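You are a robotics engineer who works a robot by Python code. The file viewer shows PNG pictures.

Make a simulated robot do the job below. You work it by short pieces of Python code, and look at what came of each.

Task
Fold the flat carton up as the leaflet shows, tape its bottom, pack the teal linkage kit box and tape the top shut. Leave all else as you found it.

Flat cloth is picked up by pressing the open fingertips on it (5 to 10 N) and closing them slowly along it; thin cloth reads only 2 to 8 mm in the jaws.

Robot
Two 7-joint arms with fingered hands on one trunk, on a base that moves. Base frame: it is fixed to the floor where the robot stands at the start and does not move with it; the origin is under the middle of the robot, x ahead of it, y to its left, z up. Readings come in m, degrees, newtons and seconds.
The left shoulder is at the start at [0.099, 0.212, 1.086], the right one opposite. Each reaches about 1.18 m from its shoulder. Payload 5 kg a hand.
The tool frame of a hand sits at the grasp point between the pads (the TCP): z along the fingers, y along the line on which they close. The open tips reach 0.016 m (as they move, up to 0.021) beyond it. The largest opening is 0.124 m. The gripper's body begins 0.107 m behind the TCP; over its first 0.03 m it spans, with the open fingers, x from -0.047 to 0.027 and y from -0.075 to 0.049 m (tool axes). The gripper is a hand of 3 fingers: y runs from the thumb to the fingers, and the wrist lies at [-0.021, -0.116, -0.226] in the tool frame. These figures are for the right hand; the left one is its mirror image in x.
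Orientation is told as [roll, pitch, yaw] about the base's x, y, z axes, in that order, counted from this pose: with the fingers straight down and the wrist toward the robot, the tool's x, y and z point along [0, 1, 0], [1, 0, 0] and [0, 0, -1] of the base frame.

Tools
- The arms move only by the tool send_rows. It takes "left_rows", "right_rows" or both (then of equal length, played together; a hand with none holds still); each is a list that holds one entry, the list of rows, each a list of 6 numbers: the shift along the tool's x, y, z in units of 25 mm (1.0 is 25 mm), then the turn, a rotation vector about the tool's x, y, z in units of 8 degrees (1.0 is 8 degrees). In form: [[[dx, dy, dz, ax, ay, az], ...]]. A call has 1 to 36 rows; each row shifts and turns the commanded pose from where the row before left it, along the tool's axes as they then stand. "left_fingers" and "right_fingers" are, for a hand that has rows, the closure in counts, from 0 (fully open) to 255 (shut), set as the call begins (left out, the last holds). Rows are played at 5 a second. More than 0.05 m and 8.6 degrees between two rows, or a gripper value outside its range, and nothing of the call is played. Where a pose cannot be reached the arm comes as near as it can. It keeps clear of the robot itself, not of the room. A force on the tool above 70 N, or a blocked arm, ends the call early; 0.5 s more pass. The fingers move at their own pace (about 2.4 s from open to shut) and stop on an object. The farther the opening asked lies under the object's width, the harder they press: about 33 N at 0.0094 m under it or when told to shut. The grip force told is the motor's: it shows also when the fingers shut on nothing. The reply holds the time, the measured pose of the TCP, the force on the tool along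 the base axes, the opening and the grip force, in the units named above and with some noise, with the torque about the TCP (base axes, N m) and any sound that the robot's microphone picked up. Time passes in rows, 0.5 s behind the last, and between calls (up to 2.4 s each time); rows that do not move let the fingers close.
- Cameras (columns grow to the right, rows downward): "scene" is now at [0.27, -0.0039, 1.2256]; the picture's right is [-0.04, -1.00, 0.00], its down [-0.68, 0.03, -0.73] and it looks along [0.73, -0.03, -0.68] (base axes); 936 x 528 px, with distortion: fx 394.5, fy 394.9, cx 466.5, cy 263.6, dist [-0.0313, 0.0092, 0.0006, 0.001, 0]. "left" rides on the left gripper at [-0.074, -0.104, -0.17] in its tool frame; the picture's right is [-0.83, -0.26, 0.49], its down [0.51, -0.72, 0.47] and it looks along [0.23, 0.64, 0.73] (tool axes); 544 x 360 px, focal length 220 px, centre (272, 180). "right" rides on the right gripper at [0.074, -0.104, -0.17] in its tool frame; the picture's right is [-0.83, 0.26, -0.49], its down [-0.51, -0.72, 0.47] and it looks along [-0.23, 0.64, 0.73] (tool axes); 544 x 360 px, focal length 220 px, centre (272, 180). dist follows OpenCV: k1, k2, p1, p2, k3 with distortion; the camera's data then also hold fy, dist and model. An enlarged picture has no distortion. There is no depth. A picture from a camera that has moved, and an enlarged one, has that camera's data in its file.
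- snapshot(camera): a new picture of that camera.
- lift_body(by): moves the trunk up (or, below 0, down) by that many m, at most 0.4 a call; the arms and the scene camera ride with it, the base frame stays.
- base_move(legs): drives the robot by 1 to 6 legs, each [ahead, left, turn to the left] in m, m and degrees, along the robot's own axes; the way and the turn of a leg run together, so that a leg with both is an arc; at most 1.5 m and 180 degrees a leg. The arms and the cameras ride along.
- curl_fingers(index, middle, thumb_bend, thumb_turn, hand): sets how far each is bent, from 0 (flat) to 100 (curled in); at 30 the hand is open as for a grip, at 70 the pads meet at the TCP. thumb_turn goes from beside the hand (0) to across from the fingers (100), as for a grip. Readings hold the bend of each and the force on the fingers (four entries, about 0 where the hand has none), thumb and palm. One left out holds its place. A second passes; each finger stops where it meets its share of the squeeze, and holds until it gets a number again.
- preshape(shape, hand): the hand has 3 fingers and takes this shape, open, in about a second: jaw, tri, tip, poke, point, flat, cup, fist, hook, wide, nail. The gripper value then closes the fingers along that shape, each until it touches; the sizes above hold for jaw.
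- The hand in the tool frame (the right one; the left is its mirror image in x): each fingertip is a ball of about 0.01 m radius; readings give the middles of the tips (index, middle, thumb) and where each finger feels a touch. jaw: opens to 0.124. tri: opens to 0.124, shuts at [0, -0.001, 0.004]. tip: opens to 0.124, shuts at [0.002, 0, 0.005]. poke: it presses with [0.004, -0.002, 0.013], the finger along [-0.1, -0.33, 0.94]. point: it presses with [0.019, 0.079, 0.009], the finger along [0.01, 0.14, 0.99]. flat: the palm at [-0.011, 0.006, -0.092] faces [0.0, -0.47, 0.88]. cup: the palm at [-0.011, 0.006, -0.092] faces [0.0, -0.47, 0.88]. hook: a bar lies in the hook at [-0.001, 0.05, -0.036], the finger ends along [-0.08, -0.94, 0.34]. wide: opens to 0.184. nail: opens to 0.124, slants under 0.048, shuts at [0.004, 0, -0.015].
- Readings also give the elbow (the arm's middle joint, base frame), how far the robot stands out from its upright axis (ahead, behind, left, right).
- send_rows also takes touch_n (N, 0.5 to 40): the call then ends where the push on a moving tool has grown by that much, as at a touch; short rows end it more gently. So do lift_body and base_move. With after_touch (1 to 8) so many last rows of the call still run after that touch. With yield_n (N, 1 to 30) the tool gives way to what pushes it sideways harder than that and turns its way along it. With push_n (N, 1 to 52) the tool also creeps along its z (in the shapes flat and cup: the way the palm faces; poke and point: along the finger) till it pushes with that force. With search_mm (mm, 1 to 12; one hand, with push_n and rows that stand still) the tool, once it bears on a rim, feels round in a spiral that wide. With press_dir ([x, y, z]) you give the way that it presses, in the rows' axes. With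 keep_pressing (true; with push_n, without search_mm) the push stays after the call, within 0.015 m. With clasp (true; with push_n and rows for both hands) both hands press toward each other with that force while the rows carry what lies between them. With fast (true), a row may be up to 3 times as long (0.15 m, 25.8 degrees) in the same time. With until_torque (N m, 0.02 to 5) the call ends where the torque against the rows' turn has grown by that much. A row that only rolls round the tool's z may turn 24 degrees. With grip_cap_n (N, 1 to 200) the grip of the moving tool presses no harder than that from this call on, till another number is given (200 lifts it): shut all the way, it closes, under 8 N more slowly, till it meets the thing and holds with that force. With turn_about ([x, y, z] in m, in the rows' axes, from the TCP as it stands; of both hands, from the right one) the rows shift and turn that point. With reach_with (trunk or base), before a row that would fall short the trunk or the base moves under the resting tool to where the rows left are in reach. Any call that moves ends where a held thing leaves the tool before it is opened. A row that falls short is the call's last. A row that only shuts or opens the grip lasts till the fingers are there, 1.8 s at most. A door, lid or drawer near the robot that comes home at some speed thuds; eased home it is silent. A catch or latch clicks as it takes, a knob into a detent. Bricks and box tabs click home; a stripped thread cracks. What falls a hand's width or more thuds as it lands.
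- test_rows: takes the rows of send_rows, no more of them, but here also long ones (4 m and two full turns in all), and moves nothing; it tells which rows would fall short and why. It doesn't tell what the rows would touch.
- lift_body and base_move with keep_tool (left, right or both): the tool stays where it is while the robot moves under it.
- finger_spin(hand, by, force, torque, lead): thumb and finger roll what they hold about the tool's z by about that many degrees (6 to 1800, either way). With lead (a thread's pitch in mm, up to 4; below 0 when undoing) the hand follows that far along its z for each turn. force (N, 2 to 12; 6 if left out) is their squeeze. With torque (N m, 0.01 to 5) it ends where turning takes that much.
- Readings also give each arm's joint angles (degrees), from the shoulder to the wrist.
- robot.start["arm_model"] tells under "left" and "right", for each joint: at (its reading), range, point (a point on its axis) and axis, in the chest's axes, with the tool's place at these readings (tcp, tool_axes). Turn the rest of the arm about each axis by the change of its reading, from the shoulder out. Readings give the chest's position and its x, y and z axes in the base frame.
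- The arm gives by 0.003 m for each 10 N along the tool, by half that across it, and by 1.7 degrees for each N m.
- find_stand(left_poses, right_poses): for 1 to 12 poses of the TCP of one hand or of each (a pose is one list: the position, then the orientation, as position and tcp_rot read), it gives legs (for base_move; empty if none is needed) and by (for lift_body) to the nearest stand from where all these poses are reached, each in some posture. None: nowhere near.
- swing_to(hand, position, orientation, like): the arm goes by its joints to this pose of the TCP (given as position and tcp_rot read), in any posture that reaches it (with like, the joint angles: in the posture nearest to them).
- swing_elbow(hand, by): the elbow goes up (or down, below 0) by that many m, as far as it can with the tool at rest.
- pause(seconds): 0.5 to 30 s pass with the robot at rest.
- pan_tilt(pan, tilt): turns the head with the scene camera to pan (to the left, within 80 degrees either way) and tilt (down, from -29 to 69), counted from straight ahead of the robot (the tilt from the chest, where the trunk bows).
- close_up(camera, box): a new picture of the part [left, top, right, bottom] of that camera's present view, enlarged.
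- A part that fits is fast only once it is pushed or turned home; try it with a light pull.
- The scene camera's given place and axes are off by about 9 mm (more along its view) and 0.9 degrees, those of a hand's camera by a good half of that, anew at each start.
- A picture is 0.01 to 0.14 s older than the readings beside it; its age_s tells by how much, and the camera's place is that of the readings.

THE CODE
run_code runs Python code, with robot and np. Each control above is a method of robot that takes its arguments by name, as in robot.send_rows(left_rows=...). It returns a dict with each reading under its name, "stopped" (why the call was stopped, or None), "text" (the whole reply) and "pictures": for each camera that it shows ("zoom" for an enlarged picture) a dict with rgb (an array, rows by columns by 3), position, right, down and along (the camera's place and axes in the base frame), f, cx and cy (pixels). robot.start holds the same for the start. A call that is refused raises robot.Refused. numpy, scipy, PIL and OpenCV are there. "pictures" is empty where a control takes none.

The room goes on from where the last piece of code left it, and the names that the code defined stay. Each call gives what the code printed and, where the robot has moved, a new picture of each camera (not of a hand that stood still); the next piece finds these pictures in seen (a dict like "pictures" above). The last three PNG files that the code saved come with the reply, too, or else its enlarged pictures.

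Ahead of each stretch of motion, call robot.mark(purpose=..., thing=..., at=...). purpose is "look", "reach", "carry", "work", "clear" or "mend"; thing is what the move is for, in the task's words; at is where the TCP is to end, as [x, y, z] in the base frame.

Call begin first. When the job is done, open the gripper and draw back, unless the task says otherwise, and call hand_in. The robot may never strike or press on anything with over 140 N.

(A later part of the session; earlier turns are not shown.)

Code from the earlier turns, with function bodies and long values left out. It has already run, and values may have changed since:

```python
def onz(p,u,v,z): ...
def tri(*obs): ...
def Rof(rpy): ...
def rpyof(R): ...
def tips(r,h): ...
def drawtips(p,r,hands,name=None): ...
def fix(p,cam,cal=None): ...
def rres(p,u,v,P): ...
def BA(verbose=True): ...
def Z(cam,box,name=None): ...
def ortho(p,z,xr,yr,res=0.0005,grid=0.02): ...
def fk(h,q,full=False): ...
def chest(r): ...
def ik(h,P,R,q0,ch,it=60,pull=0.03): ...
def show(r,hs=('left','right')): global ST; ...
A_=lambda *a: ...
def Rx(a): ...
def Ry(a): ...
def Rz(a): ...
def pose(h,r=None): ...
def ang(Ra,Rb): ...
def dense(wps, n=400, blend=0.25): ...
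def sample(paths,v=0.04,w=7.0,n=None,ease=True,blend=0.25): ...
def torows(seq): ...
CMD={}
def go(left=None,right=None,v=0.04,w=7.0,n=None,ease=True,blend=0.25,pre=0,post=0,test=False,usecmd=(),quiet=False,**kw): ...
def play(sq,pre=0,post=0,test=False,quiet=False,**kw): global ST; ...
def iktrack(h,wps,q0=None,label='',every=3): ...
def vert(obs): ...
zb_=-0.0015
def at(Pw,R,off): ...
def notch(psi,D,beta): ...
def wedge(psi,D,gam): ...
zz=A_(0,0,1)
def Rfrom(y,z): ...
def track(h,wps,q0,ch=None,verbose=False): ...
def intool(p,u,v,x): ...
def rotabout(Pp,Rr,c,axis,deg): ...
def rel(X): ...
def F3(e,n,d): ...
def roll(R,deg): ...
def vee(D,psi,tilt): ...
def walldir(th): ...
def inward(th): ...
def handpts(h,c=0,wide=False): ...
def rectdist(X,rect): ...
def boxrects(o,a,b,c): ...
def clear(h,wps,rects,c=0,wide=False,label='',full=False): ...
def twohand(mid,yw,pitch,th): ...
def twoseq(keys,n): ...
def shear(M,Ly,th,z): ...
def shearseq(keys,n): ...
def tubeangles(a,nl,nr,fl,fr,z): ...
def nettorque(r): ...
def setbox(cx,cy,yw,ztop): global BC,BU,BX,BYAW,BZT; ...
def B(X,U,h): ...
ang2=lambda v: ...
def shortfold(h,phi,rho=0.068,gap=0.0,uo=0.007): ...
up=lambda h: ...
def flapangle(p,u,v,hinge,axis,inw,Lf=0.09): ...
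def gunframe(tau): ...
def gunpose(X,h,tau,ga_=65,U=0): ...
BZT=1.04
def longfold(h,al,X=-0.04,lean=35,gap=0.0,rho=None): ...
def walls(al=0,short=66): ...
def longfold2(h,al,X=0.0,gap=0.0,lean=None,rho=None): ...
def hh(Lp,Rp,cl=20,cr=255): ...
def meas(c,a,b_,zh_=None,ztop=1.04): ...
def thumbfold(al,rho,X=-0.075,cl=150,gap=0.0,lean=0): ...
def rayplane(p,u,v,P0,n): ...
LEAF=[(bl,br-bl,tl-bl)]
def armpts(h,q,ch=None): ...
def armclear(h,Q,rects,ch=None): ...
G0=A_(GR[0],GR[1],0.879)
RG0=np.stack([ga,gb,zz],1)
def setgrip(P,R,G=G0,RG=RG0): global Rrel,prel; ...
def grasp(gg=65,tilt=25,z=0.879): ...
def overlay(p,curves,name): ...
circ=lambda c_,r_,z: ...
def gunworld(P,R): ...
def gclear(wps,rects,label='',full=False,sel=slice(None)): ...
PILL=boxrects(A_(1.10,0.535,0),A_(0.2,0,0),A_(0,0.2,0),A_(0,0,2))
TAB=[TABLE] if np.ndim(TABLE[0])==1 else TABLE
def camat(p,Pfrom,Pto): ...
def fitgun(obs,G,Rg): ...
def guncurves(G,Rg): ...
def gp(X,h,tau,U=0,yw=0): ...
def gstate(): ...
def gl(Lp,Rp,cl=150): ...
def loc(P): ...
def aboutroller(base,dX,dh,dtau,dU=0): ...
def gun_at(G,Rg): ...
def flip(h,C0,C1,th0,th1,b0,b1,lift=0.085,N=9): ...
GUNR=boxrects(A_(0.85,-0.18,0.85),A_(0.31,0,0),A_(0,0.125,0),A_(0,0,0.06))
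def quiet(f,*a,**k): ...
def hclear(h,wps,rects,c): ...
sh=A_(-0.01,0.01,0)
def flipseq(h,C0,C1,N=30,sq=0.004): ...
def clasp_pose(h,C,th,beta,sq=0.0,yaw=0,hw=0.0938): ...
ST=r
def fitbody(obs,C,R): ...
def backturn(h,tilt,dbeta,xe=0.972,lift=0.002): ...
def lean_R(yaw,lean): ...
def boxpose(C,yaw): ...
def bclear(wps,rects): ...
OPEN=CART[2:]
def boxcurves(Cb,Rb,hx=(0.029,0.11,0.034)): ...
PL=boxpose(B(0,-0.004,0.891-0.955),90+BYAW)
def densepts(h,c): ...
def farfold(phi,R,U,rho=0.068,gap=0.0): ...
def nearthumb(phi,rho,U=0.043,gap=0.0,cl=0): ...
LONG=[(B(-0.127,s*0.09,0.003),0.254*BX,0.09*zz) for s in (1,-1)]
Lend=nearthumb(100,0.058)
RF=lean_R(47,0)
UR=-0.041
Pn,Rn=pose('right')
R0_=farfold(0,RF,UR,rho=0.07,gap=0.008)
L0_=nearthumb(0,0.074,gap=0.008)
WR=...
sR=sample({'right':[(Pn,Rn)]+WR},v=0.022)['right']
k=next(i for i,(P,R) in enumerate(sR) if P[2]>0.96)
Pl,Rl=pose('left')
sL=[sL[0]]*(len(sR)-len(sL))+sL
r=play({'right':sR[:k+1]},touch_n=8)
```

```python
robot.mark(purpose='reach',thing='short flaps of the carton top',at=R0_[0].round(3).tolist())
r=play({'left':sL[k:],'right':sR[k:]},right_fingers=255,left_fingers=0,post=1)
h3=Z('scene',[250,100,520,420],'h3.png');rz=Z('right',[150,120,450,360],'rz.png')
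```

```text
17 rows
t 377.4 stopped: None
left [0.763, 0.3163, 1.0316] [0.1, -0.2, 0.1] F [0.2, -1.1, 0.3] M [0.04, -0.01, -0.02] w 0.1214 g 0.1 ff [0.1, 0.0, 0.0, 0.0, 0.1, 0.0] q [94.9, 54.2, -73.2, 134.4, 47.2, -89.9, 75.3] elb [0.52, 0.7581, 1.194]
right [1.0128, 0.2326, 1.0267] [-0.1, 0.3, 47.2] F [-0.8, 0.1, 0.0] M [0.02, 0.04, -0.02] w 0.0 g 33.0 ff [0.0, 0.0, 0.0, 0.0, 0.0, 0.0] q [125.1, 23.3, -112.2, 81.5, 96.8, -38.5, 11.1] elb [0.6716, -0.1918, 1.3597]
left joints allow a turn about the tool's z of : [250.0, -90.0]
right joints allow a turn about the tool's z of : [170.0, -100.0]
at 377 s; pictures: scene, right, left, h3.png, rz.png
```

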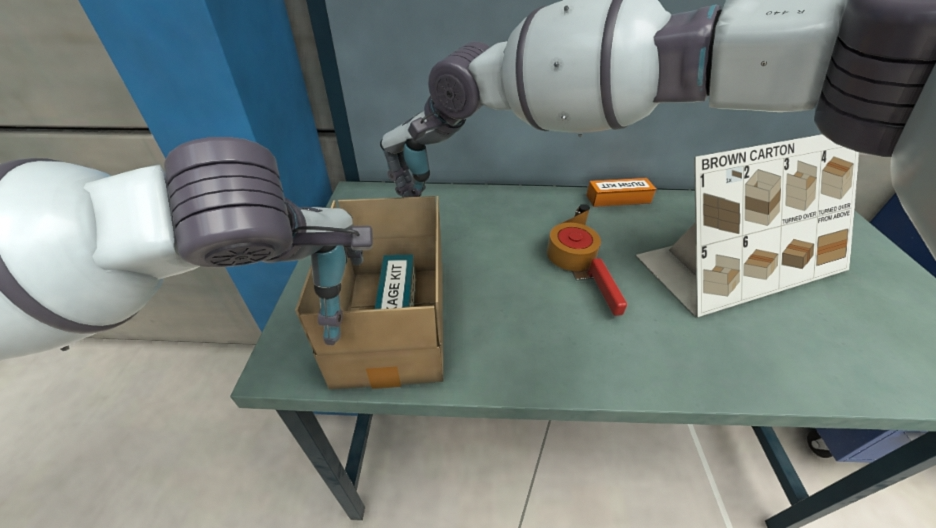

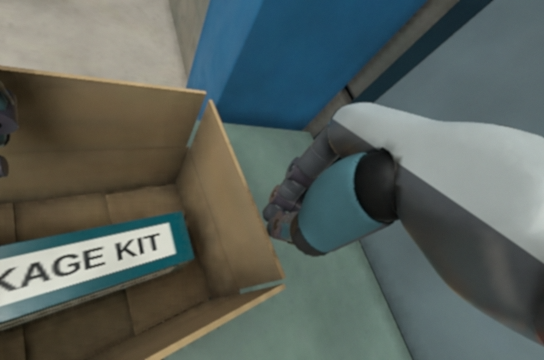

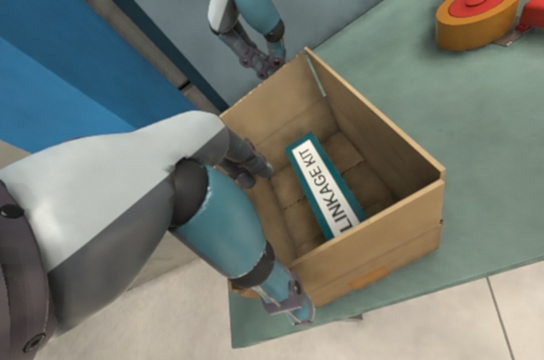

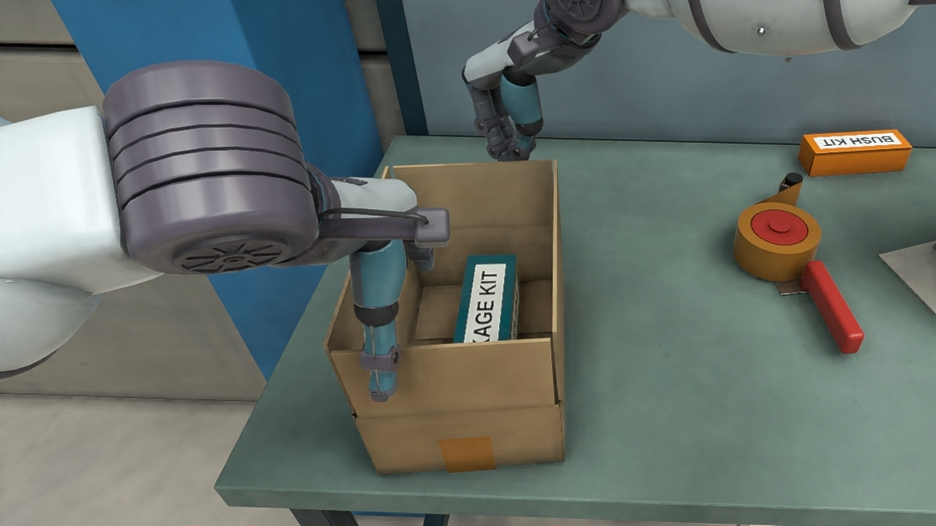

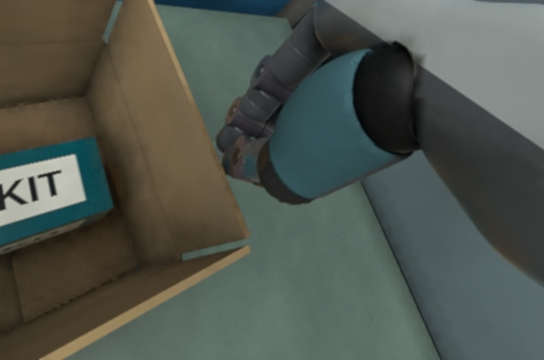

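```python
WL=[nearthumb(0,0.074),nearthumb(13,0.073,gap=-0.003),nearthumb(26,0.071,gap=-0.004),nearthumb(38,0.069,gap=-0.004)]
WR=[farfold(0,RF,UR,0.07),farfold(14,RF,UR,0.069,-0.003),farfold(28,RF,UR,0.068,-0.004),farfold(42,RF,UR,0.066,-0.004)]
robot.mark(purpose='work',thing='short flaps of the carton top',at=WR[-1][0].round(3).tolist())
r=go(left=WL,right=WR,usecmd=['left','right'],v=0.008,post=2)
h3=Z('scene',[270,150,500,420],'h3.png');rz=Z('right',[130,100,450,360],'rz.png')
```

```text
14 rows
t 380.5 stopped: None
left [0.8213, 0.3158, 1.02] [0.0, 0.2, -0.1] F [-2.3, 1.7, 4.0] M [-0.03, 0.23, -0.1] w 0.1193 g 0.1 ff [0.0, 0.0, 0.0, 0.1, 3.9, 0.1] q [94.5, 51.5, -74.1, 125.4, 46.6, -85.4, 70.7] elb [0.5357, 0.7408, 1.1904]
right [0.9414, 0.2321, 1.0169] [-0.3, 0.1, 47.2] F [3.3, 0.4, 2.6] M [0.02, -0.04, 0.01] w 0.0 g 33.3 ff [0.1, 0.0, 0.1, 0.0, 0.1, 0.0] q [128.2, 26.9, -116.3, 94.9, 86.2, -35.4, 25.8] elb [0.656, -0.2193, 1.3838]
left_mean force : [-2.59, 1.14, 2.89]
left_touch : [None, None, [0.0001, -0.0646, 0.0075]]
right_mean force : [2.86, -0.44, 2.41]
left joints allow a turn about the tool's z of : [220.0, -60.0]
right joints allow a turn about the tool's z of : [180.0, -170.0]
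at 380 s; pictures: scene, right, left, h3.png, rz.png
```

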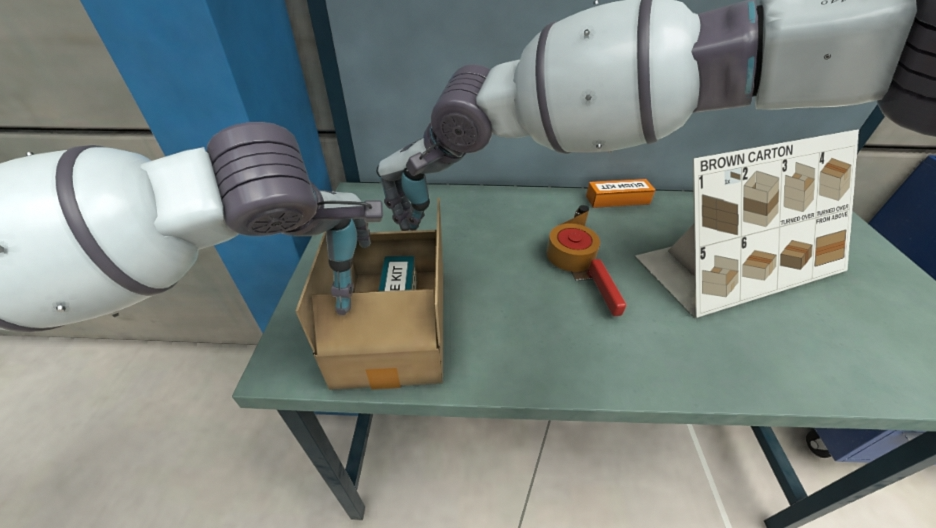

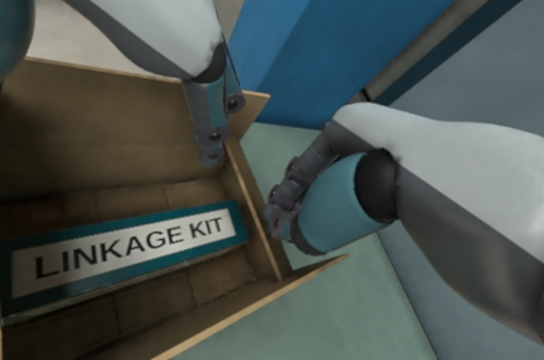

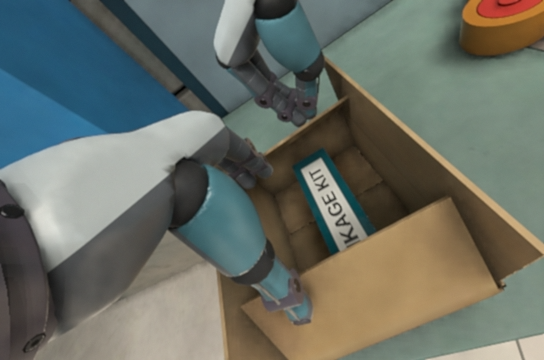

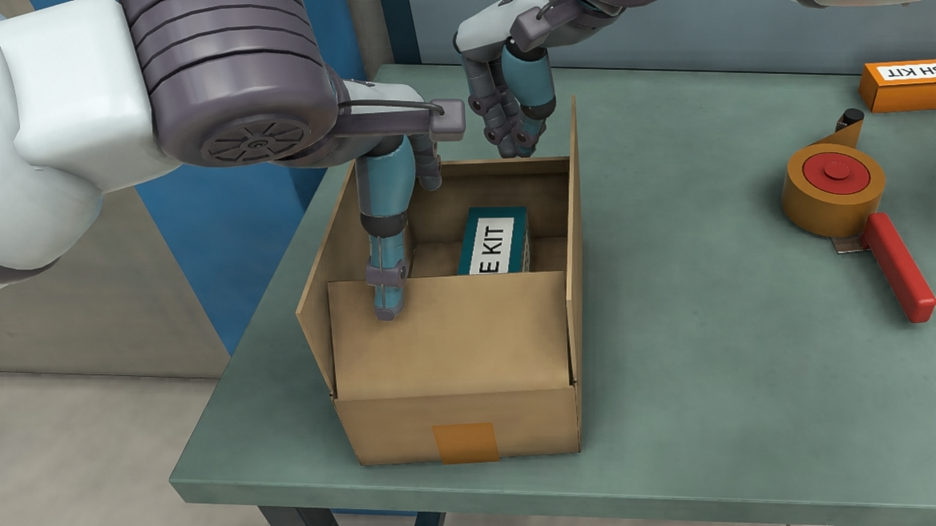

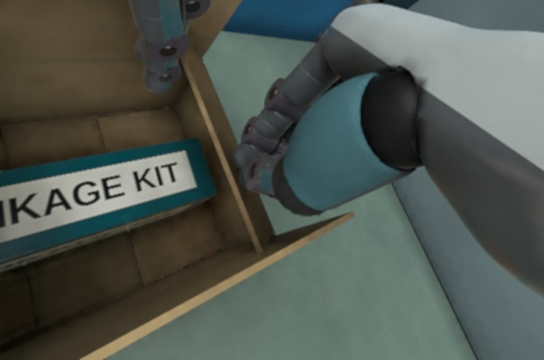

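```python
sR=sample({'right':[CMD['right'],farfold(58,RF,UR,0.064,-0.004),farfold(75,RF,UR,0.062,-0.004),farfold(90,RF,UR,0.06,-0.004),farfold(101,RF,UR,0.06,-0.004)]},n=10)['right']
L1=(CMD['left'][0]+A_(-0.003,0,0.001),CMD['left'][1])
sL=sample({'left':[L1,nearthumb(50,0.066,gap=-0.004),nearthumb(65,0.062,gap=-0.004),nearthumb(80,0.059,gap=-0.004),nearthumb(92,0.058,gap=-0.003),nearthumb(103,0.0575,gap=-0.003)]},n=11)['left']
sL=[CMD['left']]+[L1]*5+sL;sR=sR+[sR[-1]]*(len(sL)-len(sR))
print([int(1000*hh(a,b_,cl=0,cr=255)[0]) for a,b_ in zip(sL,sR)],loc(sL[-1][0]),loc(sR[-1][0]))
robot.mark(purpose='work',thing='short flaps of the carton top',at=sL[-1][0].round(3).tolist())
r=play({'left':sL,'right':sR},post=2)
h3=Z('scene',[270,150,500,420],'h3.png');rz=Z('right',[130,100,450,360],'rz.png')
```

```text
[50, 52, 48, 43, 39, 34, 31, 28, 24, 20, 17, 16, 16, 14, 14, 16, 16, 15] [ 0.0002  0.043  -0.0015] [ 0.068  -0.041   0.0044]
19 rows
t 384.3 stopped: None
left [0.846, 0.3164, 0.9591] [0.1, -0.4, -0.1] F [0.5, 0.0, 7.7] M [0.02, 0.04, -0.13] w 0.112 g 0.1 ff [0.0, 3.5, 0.0, 0.1, 4.0, 0.0] q [90.8, 50.3, -76.9, 121.0, 40.8, -80.0, 70.5] elb [0.5325, 0.735, 1.1665]
right [0.91, 0.2326, 0.9603] [-0.3, 0.2, 47.2] F [0.1, -0.2, 0.1] M [-0.01, 0.0, 0.02] w 0.0 g 33.0 ff [0.0, 0.1, 0.0, 0.1, 0.0, 0.1] q [125.9, 27.2, -119.3, 99.1, 75.8, -32.5, 35.5] elb [0.6566, -0.2228, 1.3625]
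left_mean force : [-0.29, 0.46, 7.48]
left_touch : [None, [0.0132, 0.0754, 0.016], [-0.0058, -0.0761, 0.0124]]
right_mean force : [0.24, 0.22, 0.14]
left joints allow a turn about the tool's z of : [220.0, -40.0]
right joints allow a turn about the tool's z of : [150.0, -180.0]
at 385 s; pictures: scene, right, left, h3.png, rz.png
```

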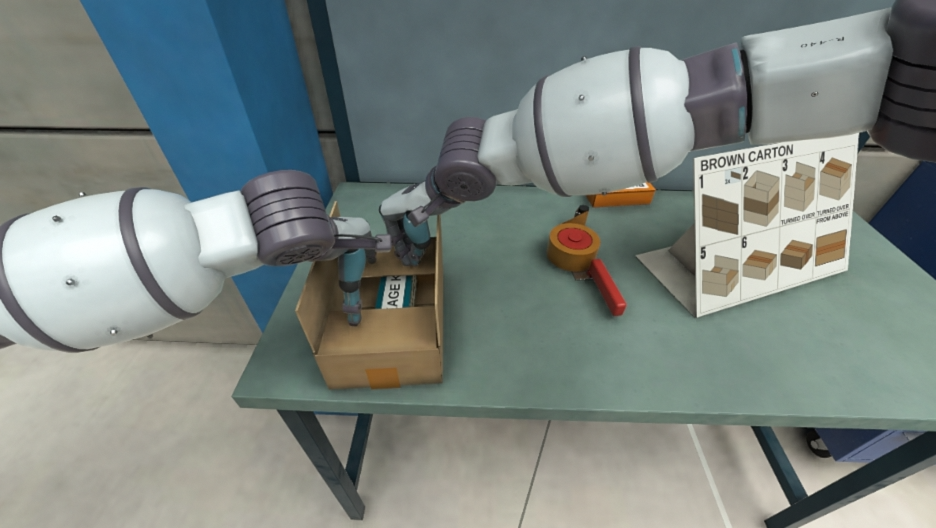

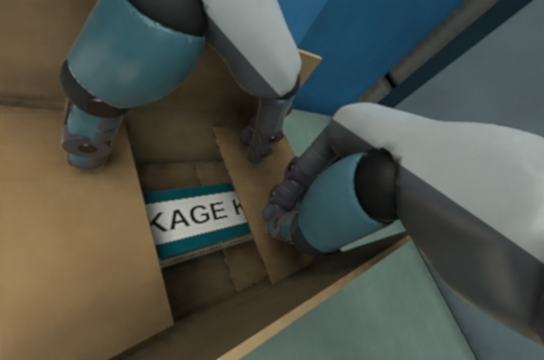

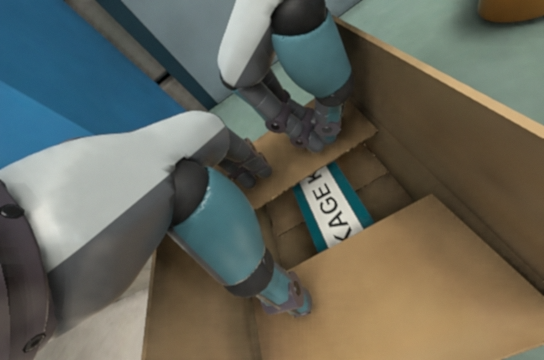

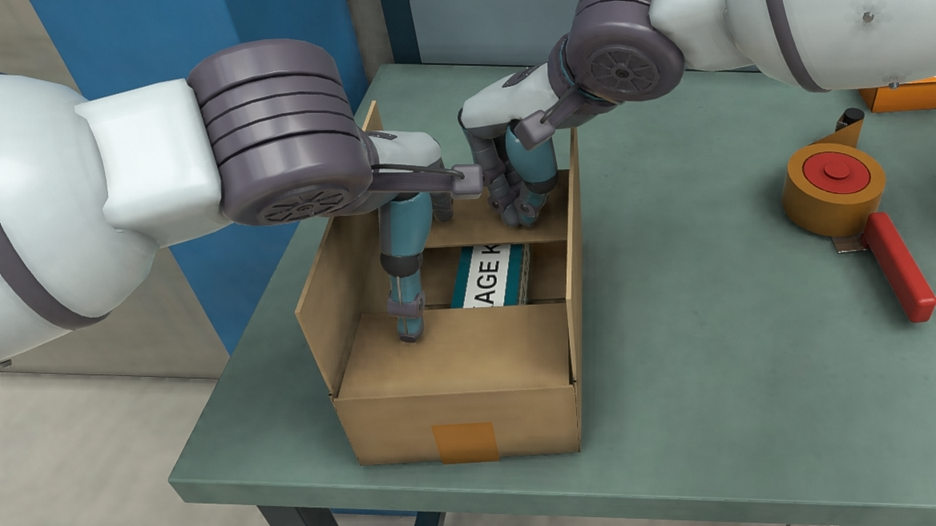

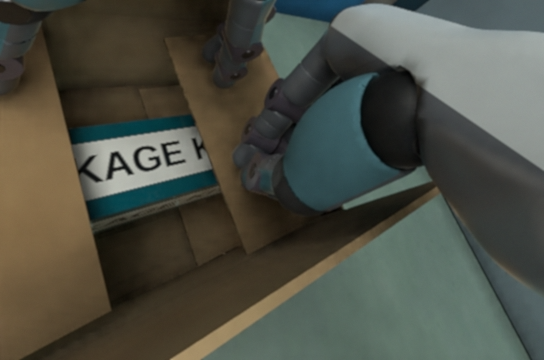

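```python
meas(h3,(334,401),(575,387),ztop=0.955);print(onz(h3,570,297,1.048+zb_),onz(h3,297,313,1.048+zb_),onz(h3,374,101,1.048+zb_))
setbox(0.8445,0.2735,0.0,0.955)
RP=[longfold2('right',a,X=0.005,lean=l,rho=rho,gap=g) for a,l,rho,g in ((0,0,0.074,0.005),(10,0,0.072,-0.003),(20,0,0.068,-0.006),(30,0,0.063,-0.008),(42,0,0.056,-0.010),(58,0,0.049,-0.007),(75,4,0.045,-0.005),(90,12,0.043,-0.007))]
Pn,Rn=pose('right')
WR=[(Pn+A_(0.003,-0.002,0.05),Rn),(A_(0.905,0.222,1.075),lean_R(52,0)),(A_(0.86,RP[0][0][1]+0.005,1.085),lean_R(85,0)),RP[0]]
LONG=[(B(-0.127,s*0.09,0.003),0.254*BX,0.09*zz) for s in (1,-1)]
clear('right',[(Pn,Rn)]+WR,LONG,c=255,full=True);print([int(1000*hh(pose('left'),p,cl=0)[0]) for p in sample({'right':[(Pn,Rn)]+WR},v=0.02)['right']],[int(1000*hh(pose('left'),p,cl=0)[0]) for p in RP])
Q=track('right',[(Pn,Rn)]+WR+RP[1:],ST['right_joint angles']);print(min(armclear('right',Q,LEAF+GUNR)))
robot.mark(purpose='reach',thing='right long flap of the carton top',at=RP[0][0].round(3).tolist())
r=go(right=WR,v=0.022,post=1)
h3=Z('scene',[270,150,500,420],'h3.png')
```

```text
w 0.1795 yaw 1.7 cen [0.8434 0.2769 0.9535]
[0.7232 0.1831 1.0465] [0.716  0.3654 1.0465] [0.9677 0.3639 1.0465]
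 7(13) 8(12) 8(12) 13(12) 15(11) 14(11) 18(11) 25(10) 27(10) 24(10) 20(10) 20(5) 20(5) 22(0) 29(0) 32(1) 35(1) 29(1) 20(1) 16(1) 6(2)
[15, 13, 12, 19, 27, 32, 38, 44, 49, 59, 70, 82, 94, 100, 97, 93, 91, 90] [90, 76, 58, 41, 29, 20, 18, 28]
right err 0.000 margin [ 66.  55.  61.  43.  65.  43. 132.] q0 [101.  32. -86.  99.  65. -55.  24.] qN [ 84.  34. -64.  97.  96. -61. -40.] elb [ 0.64 -0.26  1.2 ] [ 0.59 -0.27  1.1 ]
(142, 2)
17 rows
t 388.8 stopped: None
right [0.8512, 0.1244, 1.0329] [0.0, -0.3, 89.9] F [-0.3, -0.7, -0.2] M [-0.02, 0.02, 0.0] w 0.0 g 32.5 ff [0.0, 0.0, 0.0, 0.0, 0.1, 0.0] q [119.2, 43.1, -101.6, 99.7, 118.3, -52.5, -44.1] elb [0.5958, -0.3336, 1.3201]
left_touch : [None, [0.0114, 0.0749, 0.0162], [-0.008, -0.0756, 0.0107]]
right joints allow a turn about the tool's z of : [190.0, -150.0]
at 389 s; pictures: scene, right, h3.png
```

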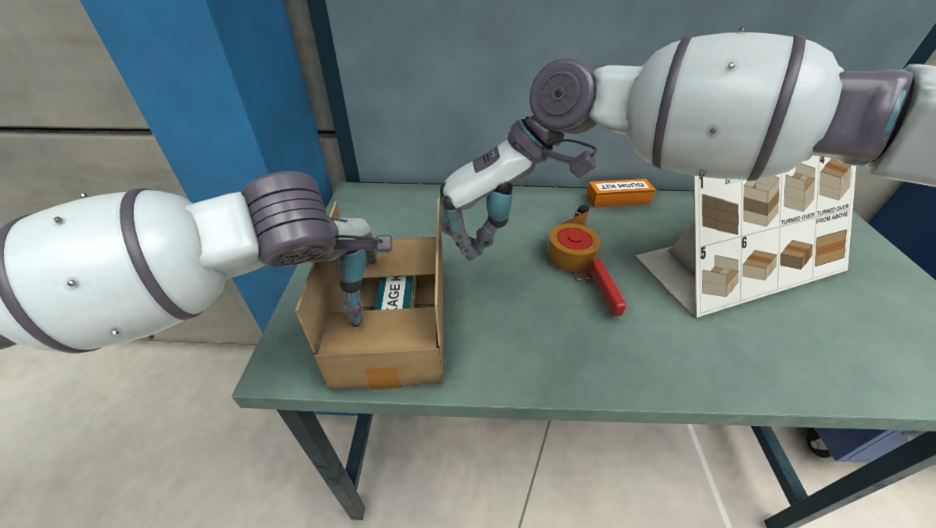

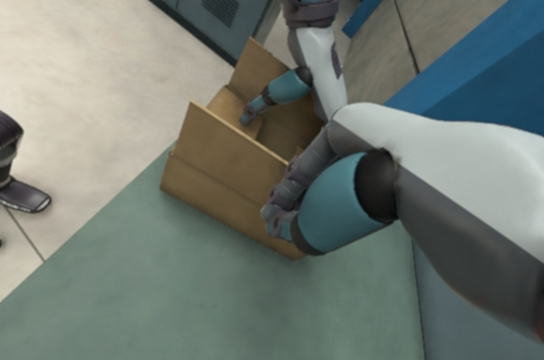

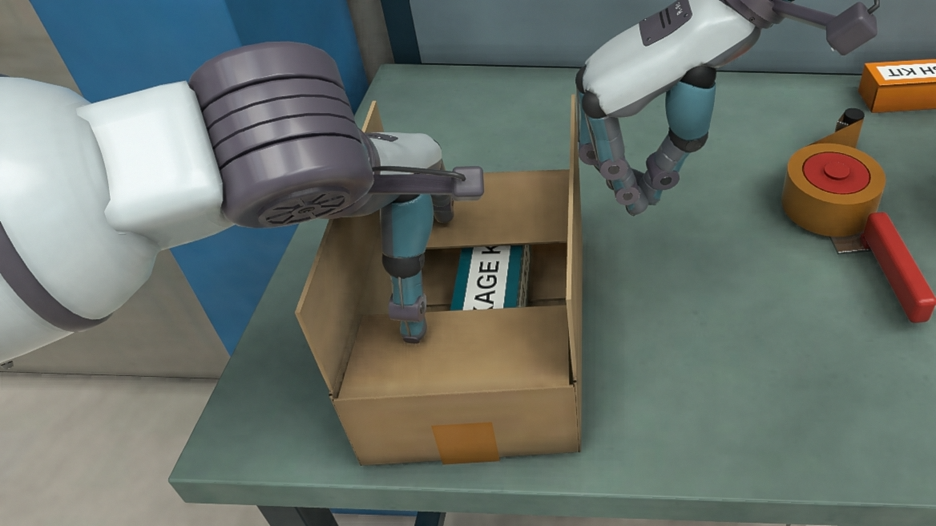

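```python
robot.mark(purpose='work',thing='right long flap of the carton top',at=RP[-1][0].round(3).tolist())
r=go(right=RP[1:6],usecmd=['right'],v=0.008,w=4,post=2)
show(r,['left'])
h3=Z('scene',[270,150,500,420],'h3.png')
```

```text
18 rows
t 392.8 stopped: None
right [0.851, 0.2158, 1.0026] [-0.3, -0.5, 89.8] F [-0.7, -1.2, 5.0] M [0.14, -0.07, -0.05] w 0.0 g 32.9 ff [0.0, 4.4, 0.1, 0.0, 0.1, 0.0] q [118.1, 34.0, -103.1, 97.5, 114.7, -46.9, -37.6] elb [0.6421, -0.2724, 1.3065]
left_mean force : [0.82, 0.24, 5.69]
left_touch : [None, [0.0132, 0.0747, 0.0162], [-0.007, -0.076, 0.012]]
right_mean force : [-0.66, -1.45, 6.04]
right_touch : [None, [-0.0139, 0.0259, 0.0012], None]
right joints allow a turn about the tool's z of : [80.0, -150.0]
t 392.8 stopped: None
left [0.8456, 0.3158, 0.9569] [0.1, -0.2, 0.1] F [0.9, -1.1, 4.7] M [0.01, 0.01, 0.08] w 0.1093 g 0.1 ff [0.1, 2.4, 0.0, 0.0, 2.5, 0.0] q [90.9, 50.3, -76.8, 121.1, 40.7, -80.4, 70.8] elb [0.535, 0.736, 1.1638]
left_mean force : [0.82, 0.24, 5.69]
left_touch : [None, [0.0132, 0.0747, 0.0162], [-0.007, -0.076, 0.012]]
right_mean force : [-0.66, -1.45, 6.04]
right_touch : [None, [-0.0139, 0.0259, 0.0012], None]
right joints allow a turn about the tool's z of : [80.0, -150.0]
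at 393 s; pictures: scene, right, h3.png
```

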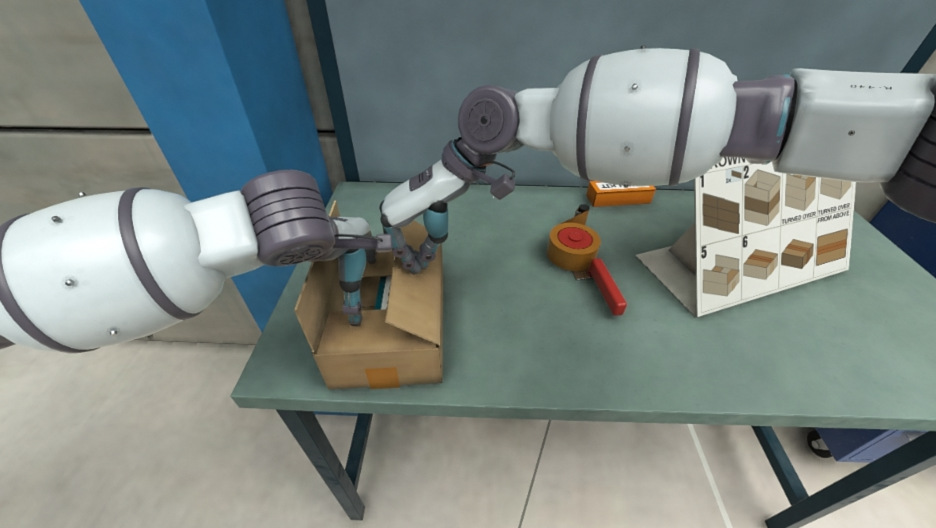

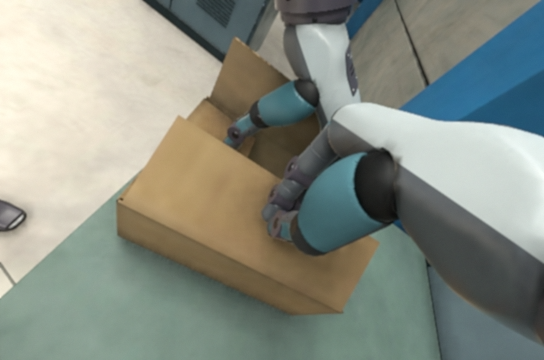

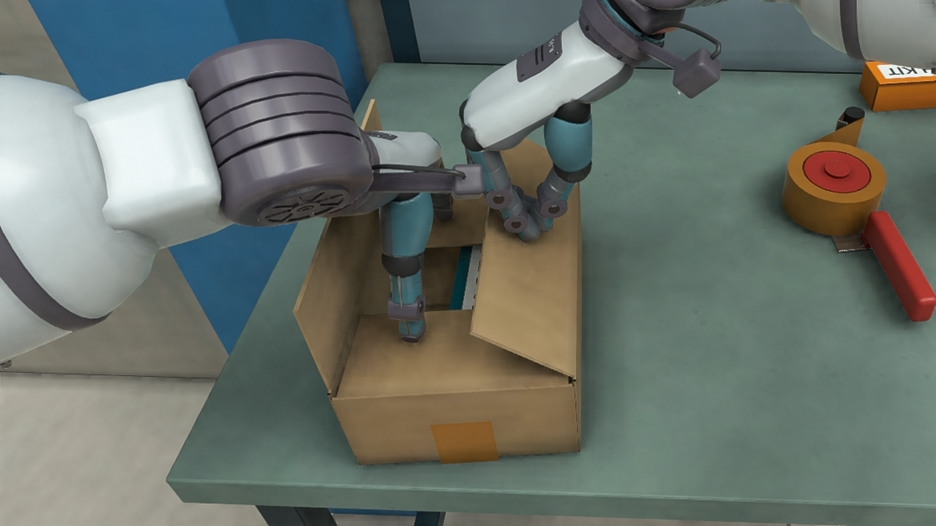

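```python
RP[7]=longfold2('right',90,X=0.005,lean=12,rho=0.0415,gap=-0.008)
r=go(right=RP[6:],usecmd=['right'],v=0.008,w=4,post=2)
h3=Z('scene',[270,150,500,420],'h3.png')
TF=[thumbfold(a,r_,X=-0.078,gap=g) for a,r_,g in [(0,0.079,0.007),(15,0.076,-0.003),(30,0.071,-0.005),(50,0.064,-0.005),(70,0.058,-0.005),(90,0.054,-0.0035)]]
Pa,Ra=TF[0];Lp=pose('left');Rp=pose('right')
LW=[(Lp[0]+A_(0,0.001,0.055),Rof([0,0,-3])),(B(-0.024,0.048,0.117),Rof([0,0,-25])),(A_(Pa[0]+0.005,Pa[1],BZT+0.125),Rof([0,0,-80])),TF[0]]
clear('left',[Lp]+LW,LONG[:1],c=0);clear('left',[Lp]+LW,LONG[:1],c=150)
print([int(1000*hh(p,Rp,cl=100)[0]) for p in sample({'left':[Lp]+LW})['left']],[int(1000*hh(p,Rp,cl=150)[0]) for p in TF])
Q=track('left',[Lp]+LW+TF[1:],ST['left_joint angles']);print(min(armclear('left',Q,PILL+TAB)))
```

```text
9 rows
t 396.8 stopped: None
right [0.8513, 0.2244, 0.9725] [-0.1, -11.9, 89.9] F [-0.4, -2.4, 9.0] M [-0.09, 0.06, 0.0] w 0.0 g 32.9 ff [0.0, 0.0, 0.1, 0.0, 0.0, 0.0] q [108.6, 37.3, -97.4, 96.9, 119.7, -40.8, -48.1] elb [0.6248, -0.2949, 1.2456]
left_mean force : [-0.15, -0.12, 5.33]
left_touch : [None, [0.0115, 0.0756, 0.0158], [-0.0066, -0.0753, 0.0118]]
right_mean force : [-1.13, -2.48, 8.29]
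right joints allow a turn about the tool's z of : [20.0, -150.0]
 min mm 9 at pt 14 step 0/27
 min mm 7 at pt 10 step 26/27
[26, 28, 27, 21, 22, 20, 17, 18, 15, 18, 23, 30, 33, 37, 41, 43, 43] [45, 34, 34, 30, 20, 17]
left err 0.000 margin [ 68.  73.  68.  21.  59.  35. 100.] q0 [ 93.  50. -79. 121.  41. -80.  72.] qN [ 86.  51. -68. 113.  96. -66. -36.] elb [0.54 0.73 1.17] [0.52 0.74 1.15]
(231, 2)
at 397 s; pictures: scene, right, h3.png
```

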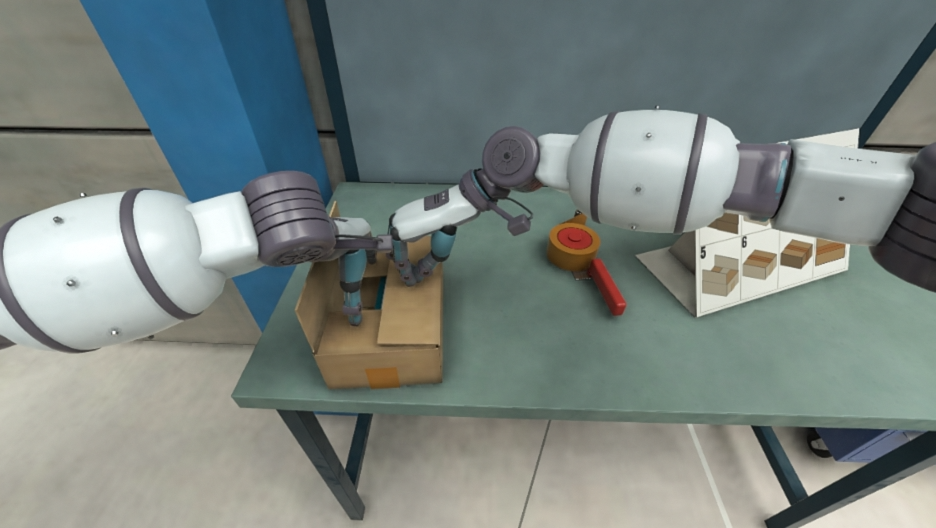

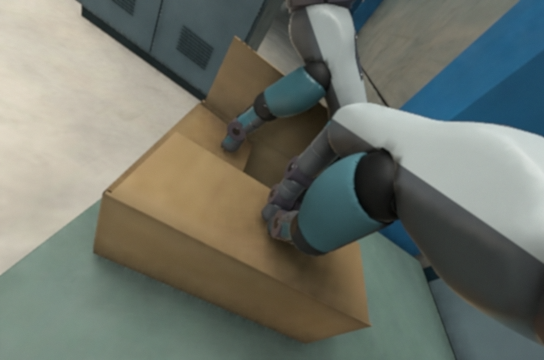

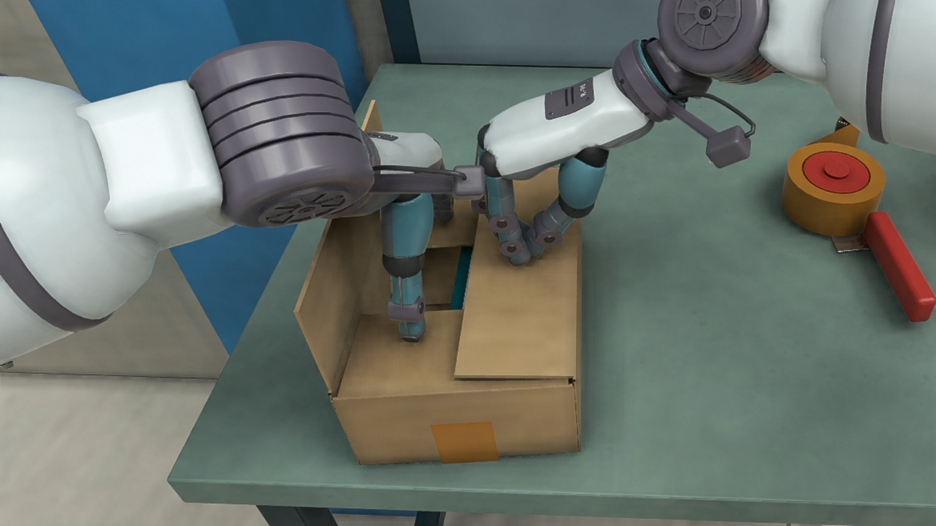

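```python
robot.mark(purpose='reach',thing='left long flap of the carton top',at=Pa.round(3).tolist())
sL=sample({'left':[pose('left')]+LW},v=0.025)['left']
sR=sample({'right':[CMD['right'],(CMD['right'][0]+A_(0,-0.001,-0.0055),CMD['right'][1])]},n=3)['right'];sR=sR+[sR[-1]]*(len(sL)-len(sR))
r=play({'left':sL,'right':sR},left_fingers=150,post=1)
h3=Z('scene',[270,150,500,420],'h3.png');print(tips(r,'left'),tips(r,'right'))
```

```text
19 rows
t 401.6 stopped: None
left [0.7655, 0.3484, 1.0364] [-0.5, -0.2, -89.9] F [0.4, 0.2, -0.5] M [-0.02, -0.02, 0.0] w 0.0514 g 0.1 ff [0.0, 0.0, 0.0, 0.0, 0.0, 0.0] q [93.1, 58.9, -67.9, 112.5, 106.8, -69.8, -41.5] elb [0.4867, 0.7833, 1.2026]
right [0.8517, 0.2246, 0.9709] [-0.1, -11.9, 89.9] F [-2.5, -2.8, 14.0] M [-0.16, 0.09, 0.01] w 0.0 g 33.6 ff [0.1, 0.0, 0.0, 0.0, 0.1, 0.0] q [108.2, 37.3, -97.3, 96.8, 119.5, -40.7, -48.3] elb [0.6272, -0.2945, 1.244]
left joints allow a turn about the tool's z of : [150.0, -180.0]
right joints allow a turn about the tool's z of : [20.0, -150.0]
[[0.7557 0.3141 1.0317]
 [0.7801 0.3123 1.0315]
 [0.7651 0.3847 1.0333]] [[0.842  0.2301 0.9665]
 [0.8655 0.2281 0.968 ]
 [0.8525 0.2212 0.9679]]
at 402 s; pictures: scene, left, h3.png
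```

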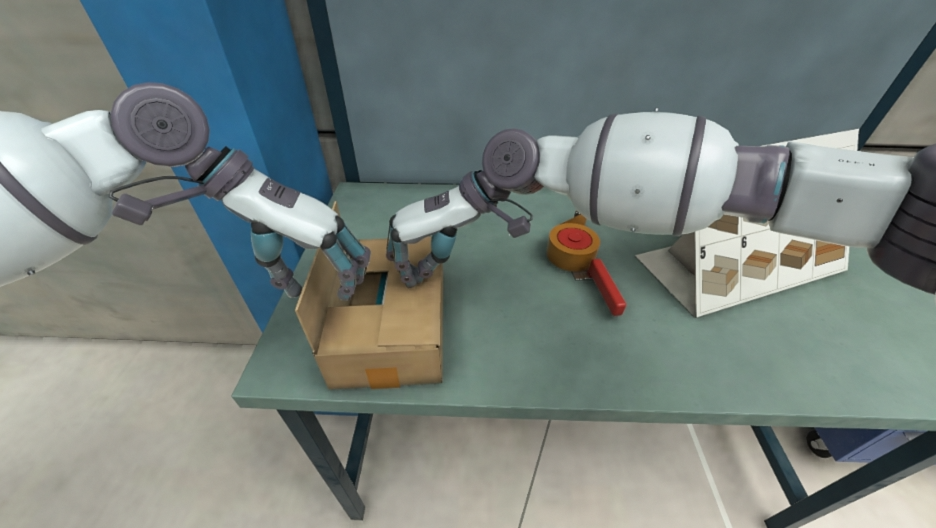

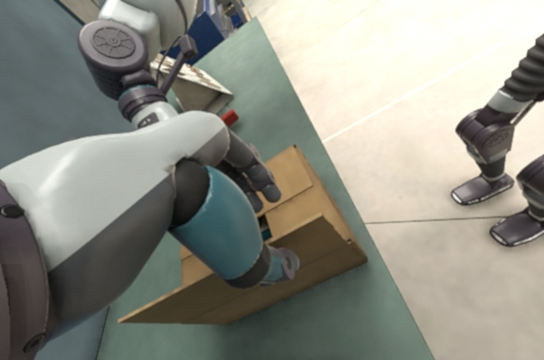

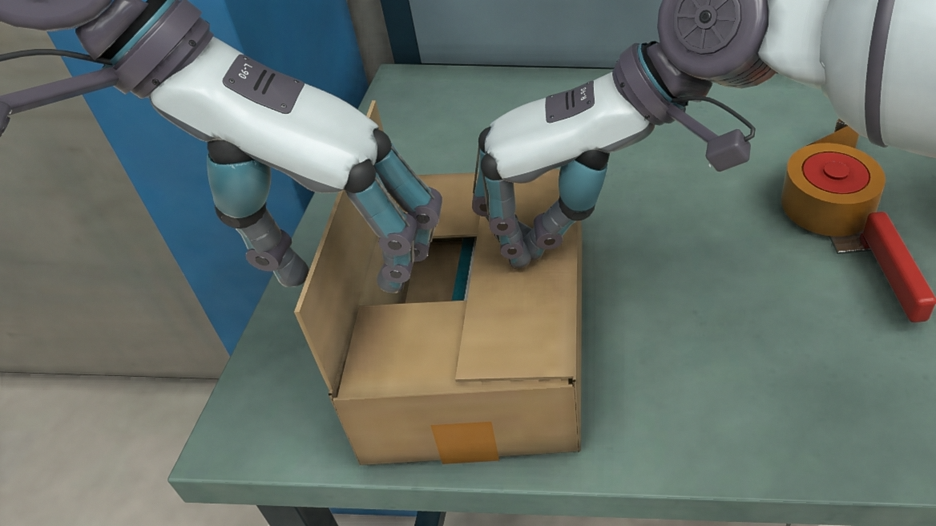

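```python
setbox(0.8465,0.2735,0.0,0.951)
TF=[thumbfold(a,r_,X=-0.08,gap=g) for a,r_,g in [(15,0.077,-0.003),(30,0.071,-0.005),(50,0.064,-0.005),(70,0.058,-0.005),(90,0.054,-0.004)]]
print(TF[-1][0])
robot.mark(purpose='work',thing='left long flap of the carton top',at=TF[-1][0].round(3).tolist())
r=go(left=TF,usecmd=['left'],v=0.008,post=2)
show(r,['right']);print(tips(r,'left'))
h3=Z('scene',[290,220,460,400],'h3.png');lz=Z('left',[110,130,410,350],'lz.png')
```

```text
[0.7665 0.2734 0.9645]
19 rows
t 405.7 stopped: None
left [0.767, 0.2731, 0.9698] [-0.2, -0.2, -90.0] F [-0.4, -3.1, 18.4] M [-0.14, 0.17, 0.03] w 0.0511 g 0.0 ff [10.4, 0.4, 0.0, 0.0, 8.3, 0.1] q [89.7, 51.7, -71.9, 112.2, 98.0, -63.9, -36.5] elb [0.5266, 0.7439, 1.1659]
left_mean force : [1.04, -2.81, 18.25]
left_touch : [[-0.0137, 0.0359, 0.0155], [0.0104, 0.0318, 0.0157], [-0.0049, -0.04, 0.0163]]
right_mean force : [0.65, -1.78, 12.68]
left joints allow a turn about the tool's z of : [160.0, -180.0]
t 405.7 stopped: None
right [0.8513, 0.2243, 0.9706] [-0.5, -12.1, 89.8] F [1.5, -1.3, 12.0] M [-0.08, 0.04, -0.01] w 0.0 g 33.1 ff [0.1, 0.0, 0.0, 0.0, 0.1, 0.1] q [108.1, 37.3, -97.3, 96.7, 119.5, -40.6, -48.4] elb [0.6266, -0.2949, 1.2439]
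left_mean force : [1.04, -2.81, 18.25]
left_touch : [[-0.0137, 0.0359, 0.0155], [0.0104, 0.0318, 0.0157], [-0.0049, -0.04, 0.0163]]
right_mean force : [0.65, -1.78, 12.68]
left joints allow a turn about the tool's z of : [160.0, -180.0]
[[0.7571 0.2387 0.9652]
 [0.7823 0.238  0.9649]
 [0.7667 0.3081 0.9665]]
at 406 s; pictures: scene, left, h3.png, lz.png
```

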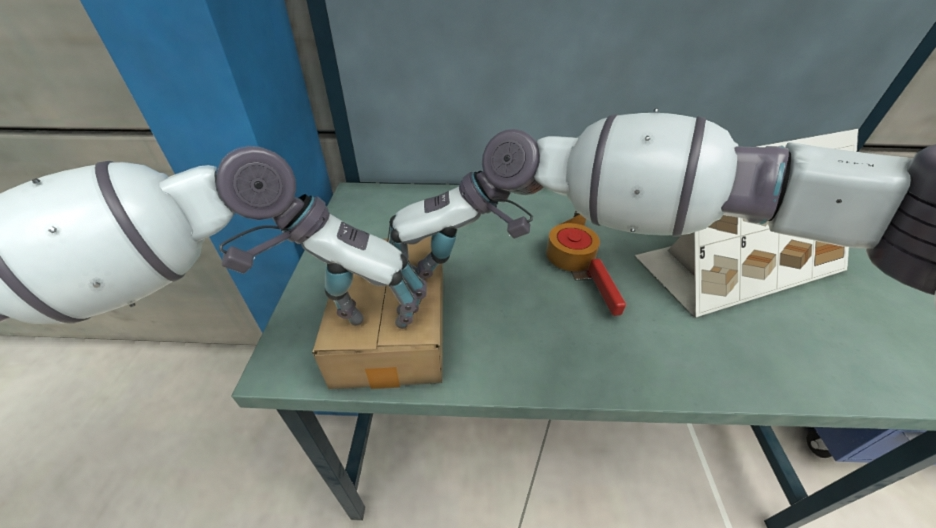

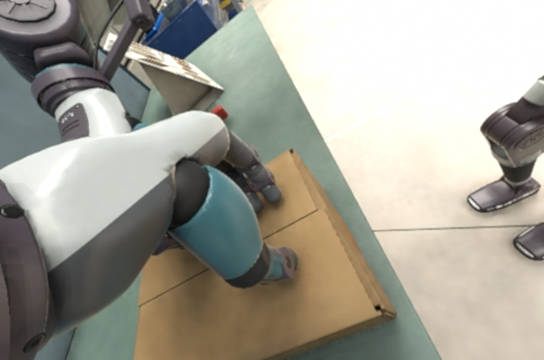

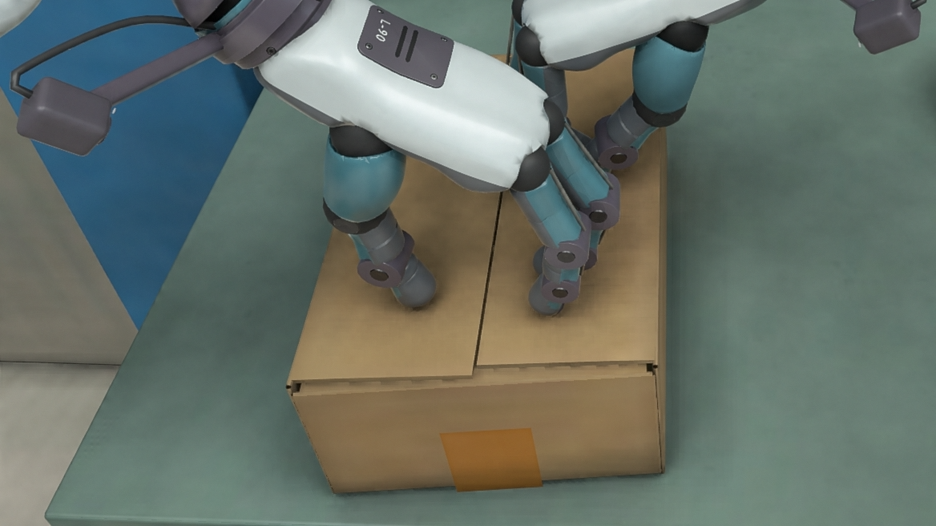

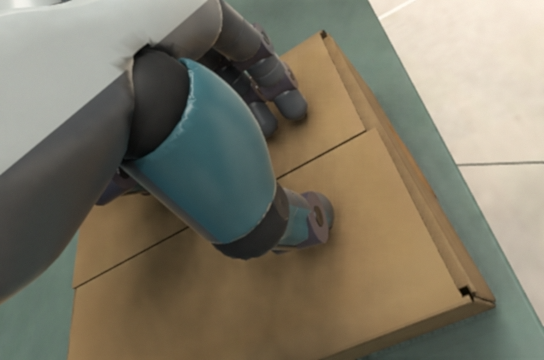

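```python
s0,s1_=onz(h3,476,370,0.9555+zb_),onz(h3,509,50,0.9555+zb_);print(s0,s1_,onz(lz,365,130,0.9555+zb_),onz(lz,73,288,0.9555+zb_))
print(onz(h3,291,396,0.9515+zb_),onz(h3,657,374,0.9515+zb_),onz(h3,333,493,0.853+zb_),onz(h3,664,473,0.853+zb_))
gz=Z('scene',[520,190,660,330]);overlay(gz,guncurves(G0+sh,RG0),'gz.png')
```

```text
[0.721  0.2742 0.954 ] [0.9795 0.2833 0.954 ] [0.725  0.2746 0.954 ] [0.9777 0.2734 0.954 ]
[0.712  0.3656 0.95  ] [0.7177 0.1827 0.95  ] [0.7147 0.368  0.8515] [0.7195 0.1826 0.8515]
at 406 s; pictures: gz.png
```

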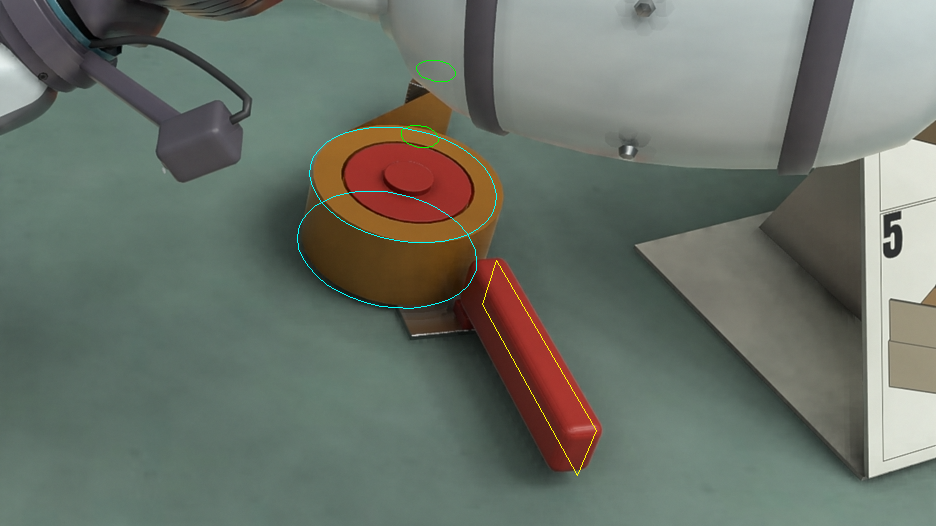

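```python
setbox(0.847,0.2742,0.0,0.951)
CART=boxrects(B(-0.1315,-0.0925,0.005),0.263*BX,0.185*BU,(0.85-0.956)*zz)
GN=G0+sh+A_(0.002,-0.002,0);prel_last,Rrel_last=prel.copy(),Rrel.copy()
PG,RG=grasp(62,20);PG=PG+(GN-G0)
for nm in ('nominal','last'):
    if nm=='nominal': setgrip(PG,RG,G=GN,RG=RG0)
    else: prel,Rrel=prel_last,Rrel_last
    for tau in (-25,-18):
        TP=[(PG,RG),(PG+A_(-0.01,0.05,0.13),RG),gp(0.19,0.03,tau,U=-0.04),gp(0.143,-0.055,tau),gp(0.143,0,tau),gp(0.125,0.017,-12),gp(0,0.017,0),gp(-0.12,0.017,28),gp(-0.143,0,48),gp(-0.143,-0.05,54),gp(-0.143,-0.05,33)]
        Q=track('right',TP,[79,46,-57,78,81,-52,-54]);print('   q4',Q[:,3].min().round(0),Q[:,3].max().round(0),min(armclear('right',Q,LEAF)),min(armclear('right',Q,TAB+CART)),round(hclear('right',TP[2:],TAB,20),3),round(hclear('right',TP[2:],CART,20),3))
        gclear(TP[2:],TAB)
```

```text
right err 0.000 margin [71. 33. 87.  4. 71. 39. 72.] q0 [ 77.  46. -55.  82.  79. -53. -52.] qN [ 37.  33. -39. 135.  27. -41.  85.] elb [ 0.52 -0.36  1.09] [ 0.35 -0.28  0.89]
   q4 32.0 140.0 (39, 5) (142, 3) 0.049 0.047
 min mm 32 at pt 40 step 7/52
right err 0.000 margin [74. 37. 89.  4. 72. 42. 72.] q0 [ 77.  46. -55.  82.  79. -53. -52.] qN [ 37.  33. -39. 135.  27. -41.  85.] elb [ 0.52 -0.36  1.09] [ 0.35 -0.28  0.89]
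   q4 45.0 140.0 (39, 5) (142, 2) 0.067 0.047
 min mm 33 at pt 0 step 47/51
right err 0.000 margin [71. 33. 88.  2. 73. 42. 74.] q0 [ 77.  46. -55.  82.  79. -53. -52.] qN [ 37.  33. -41. 137.  16. -42.  84.] elb [ 0.52 -0.36  1.09] [ 0.35 -0.28  0.89]
   q4 36.0 142.0 (39, 5) (142, 3) 0.069 0.07
 min mm 32 at pt 0 step 49/53
right err 0.000 margin [74. 37. 90.  2. 75. 45. 74.] q0 [ 77.  46. -55.  82.  79. -53. -52.] qN [ 37.  33. -41. 137.  16. -42.  84.] elb [ 0.52 -0.36  1.09] [ 0.35 -0.28  0.89]
   q4 47.0 142.0 (39, 5) (147, 2) 0.087 0.07
 min mm 32 at pt 0 step 48/52
at 406 s; pictures: none, as the robot has not moved
```

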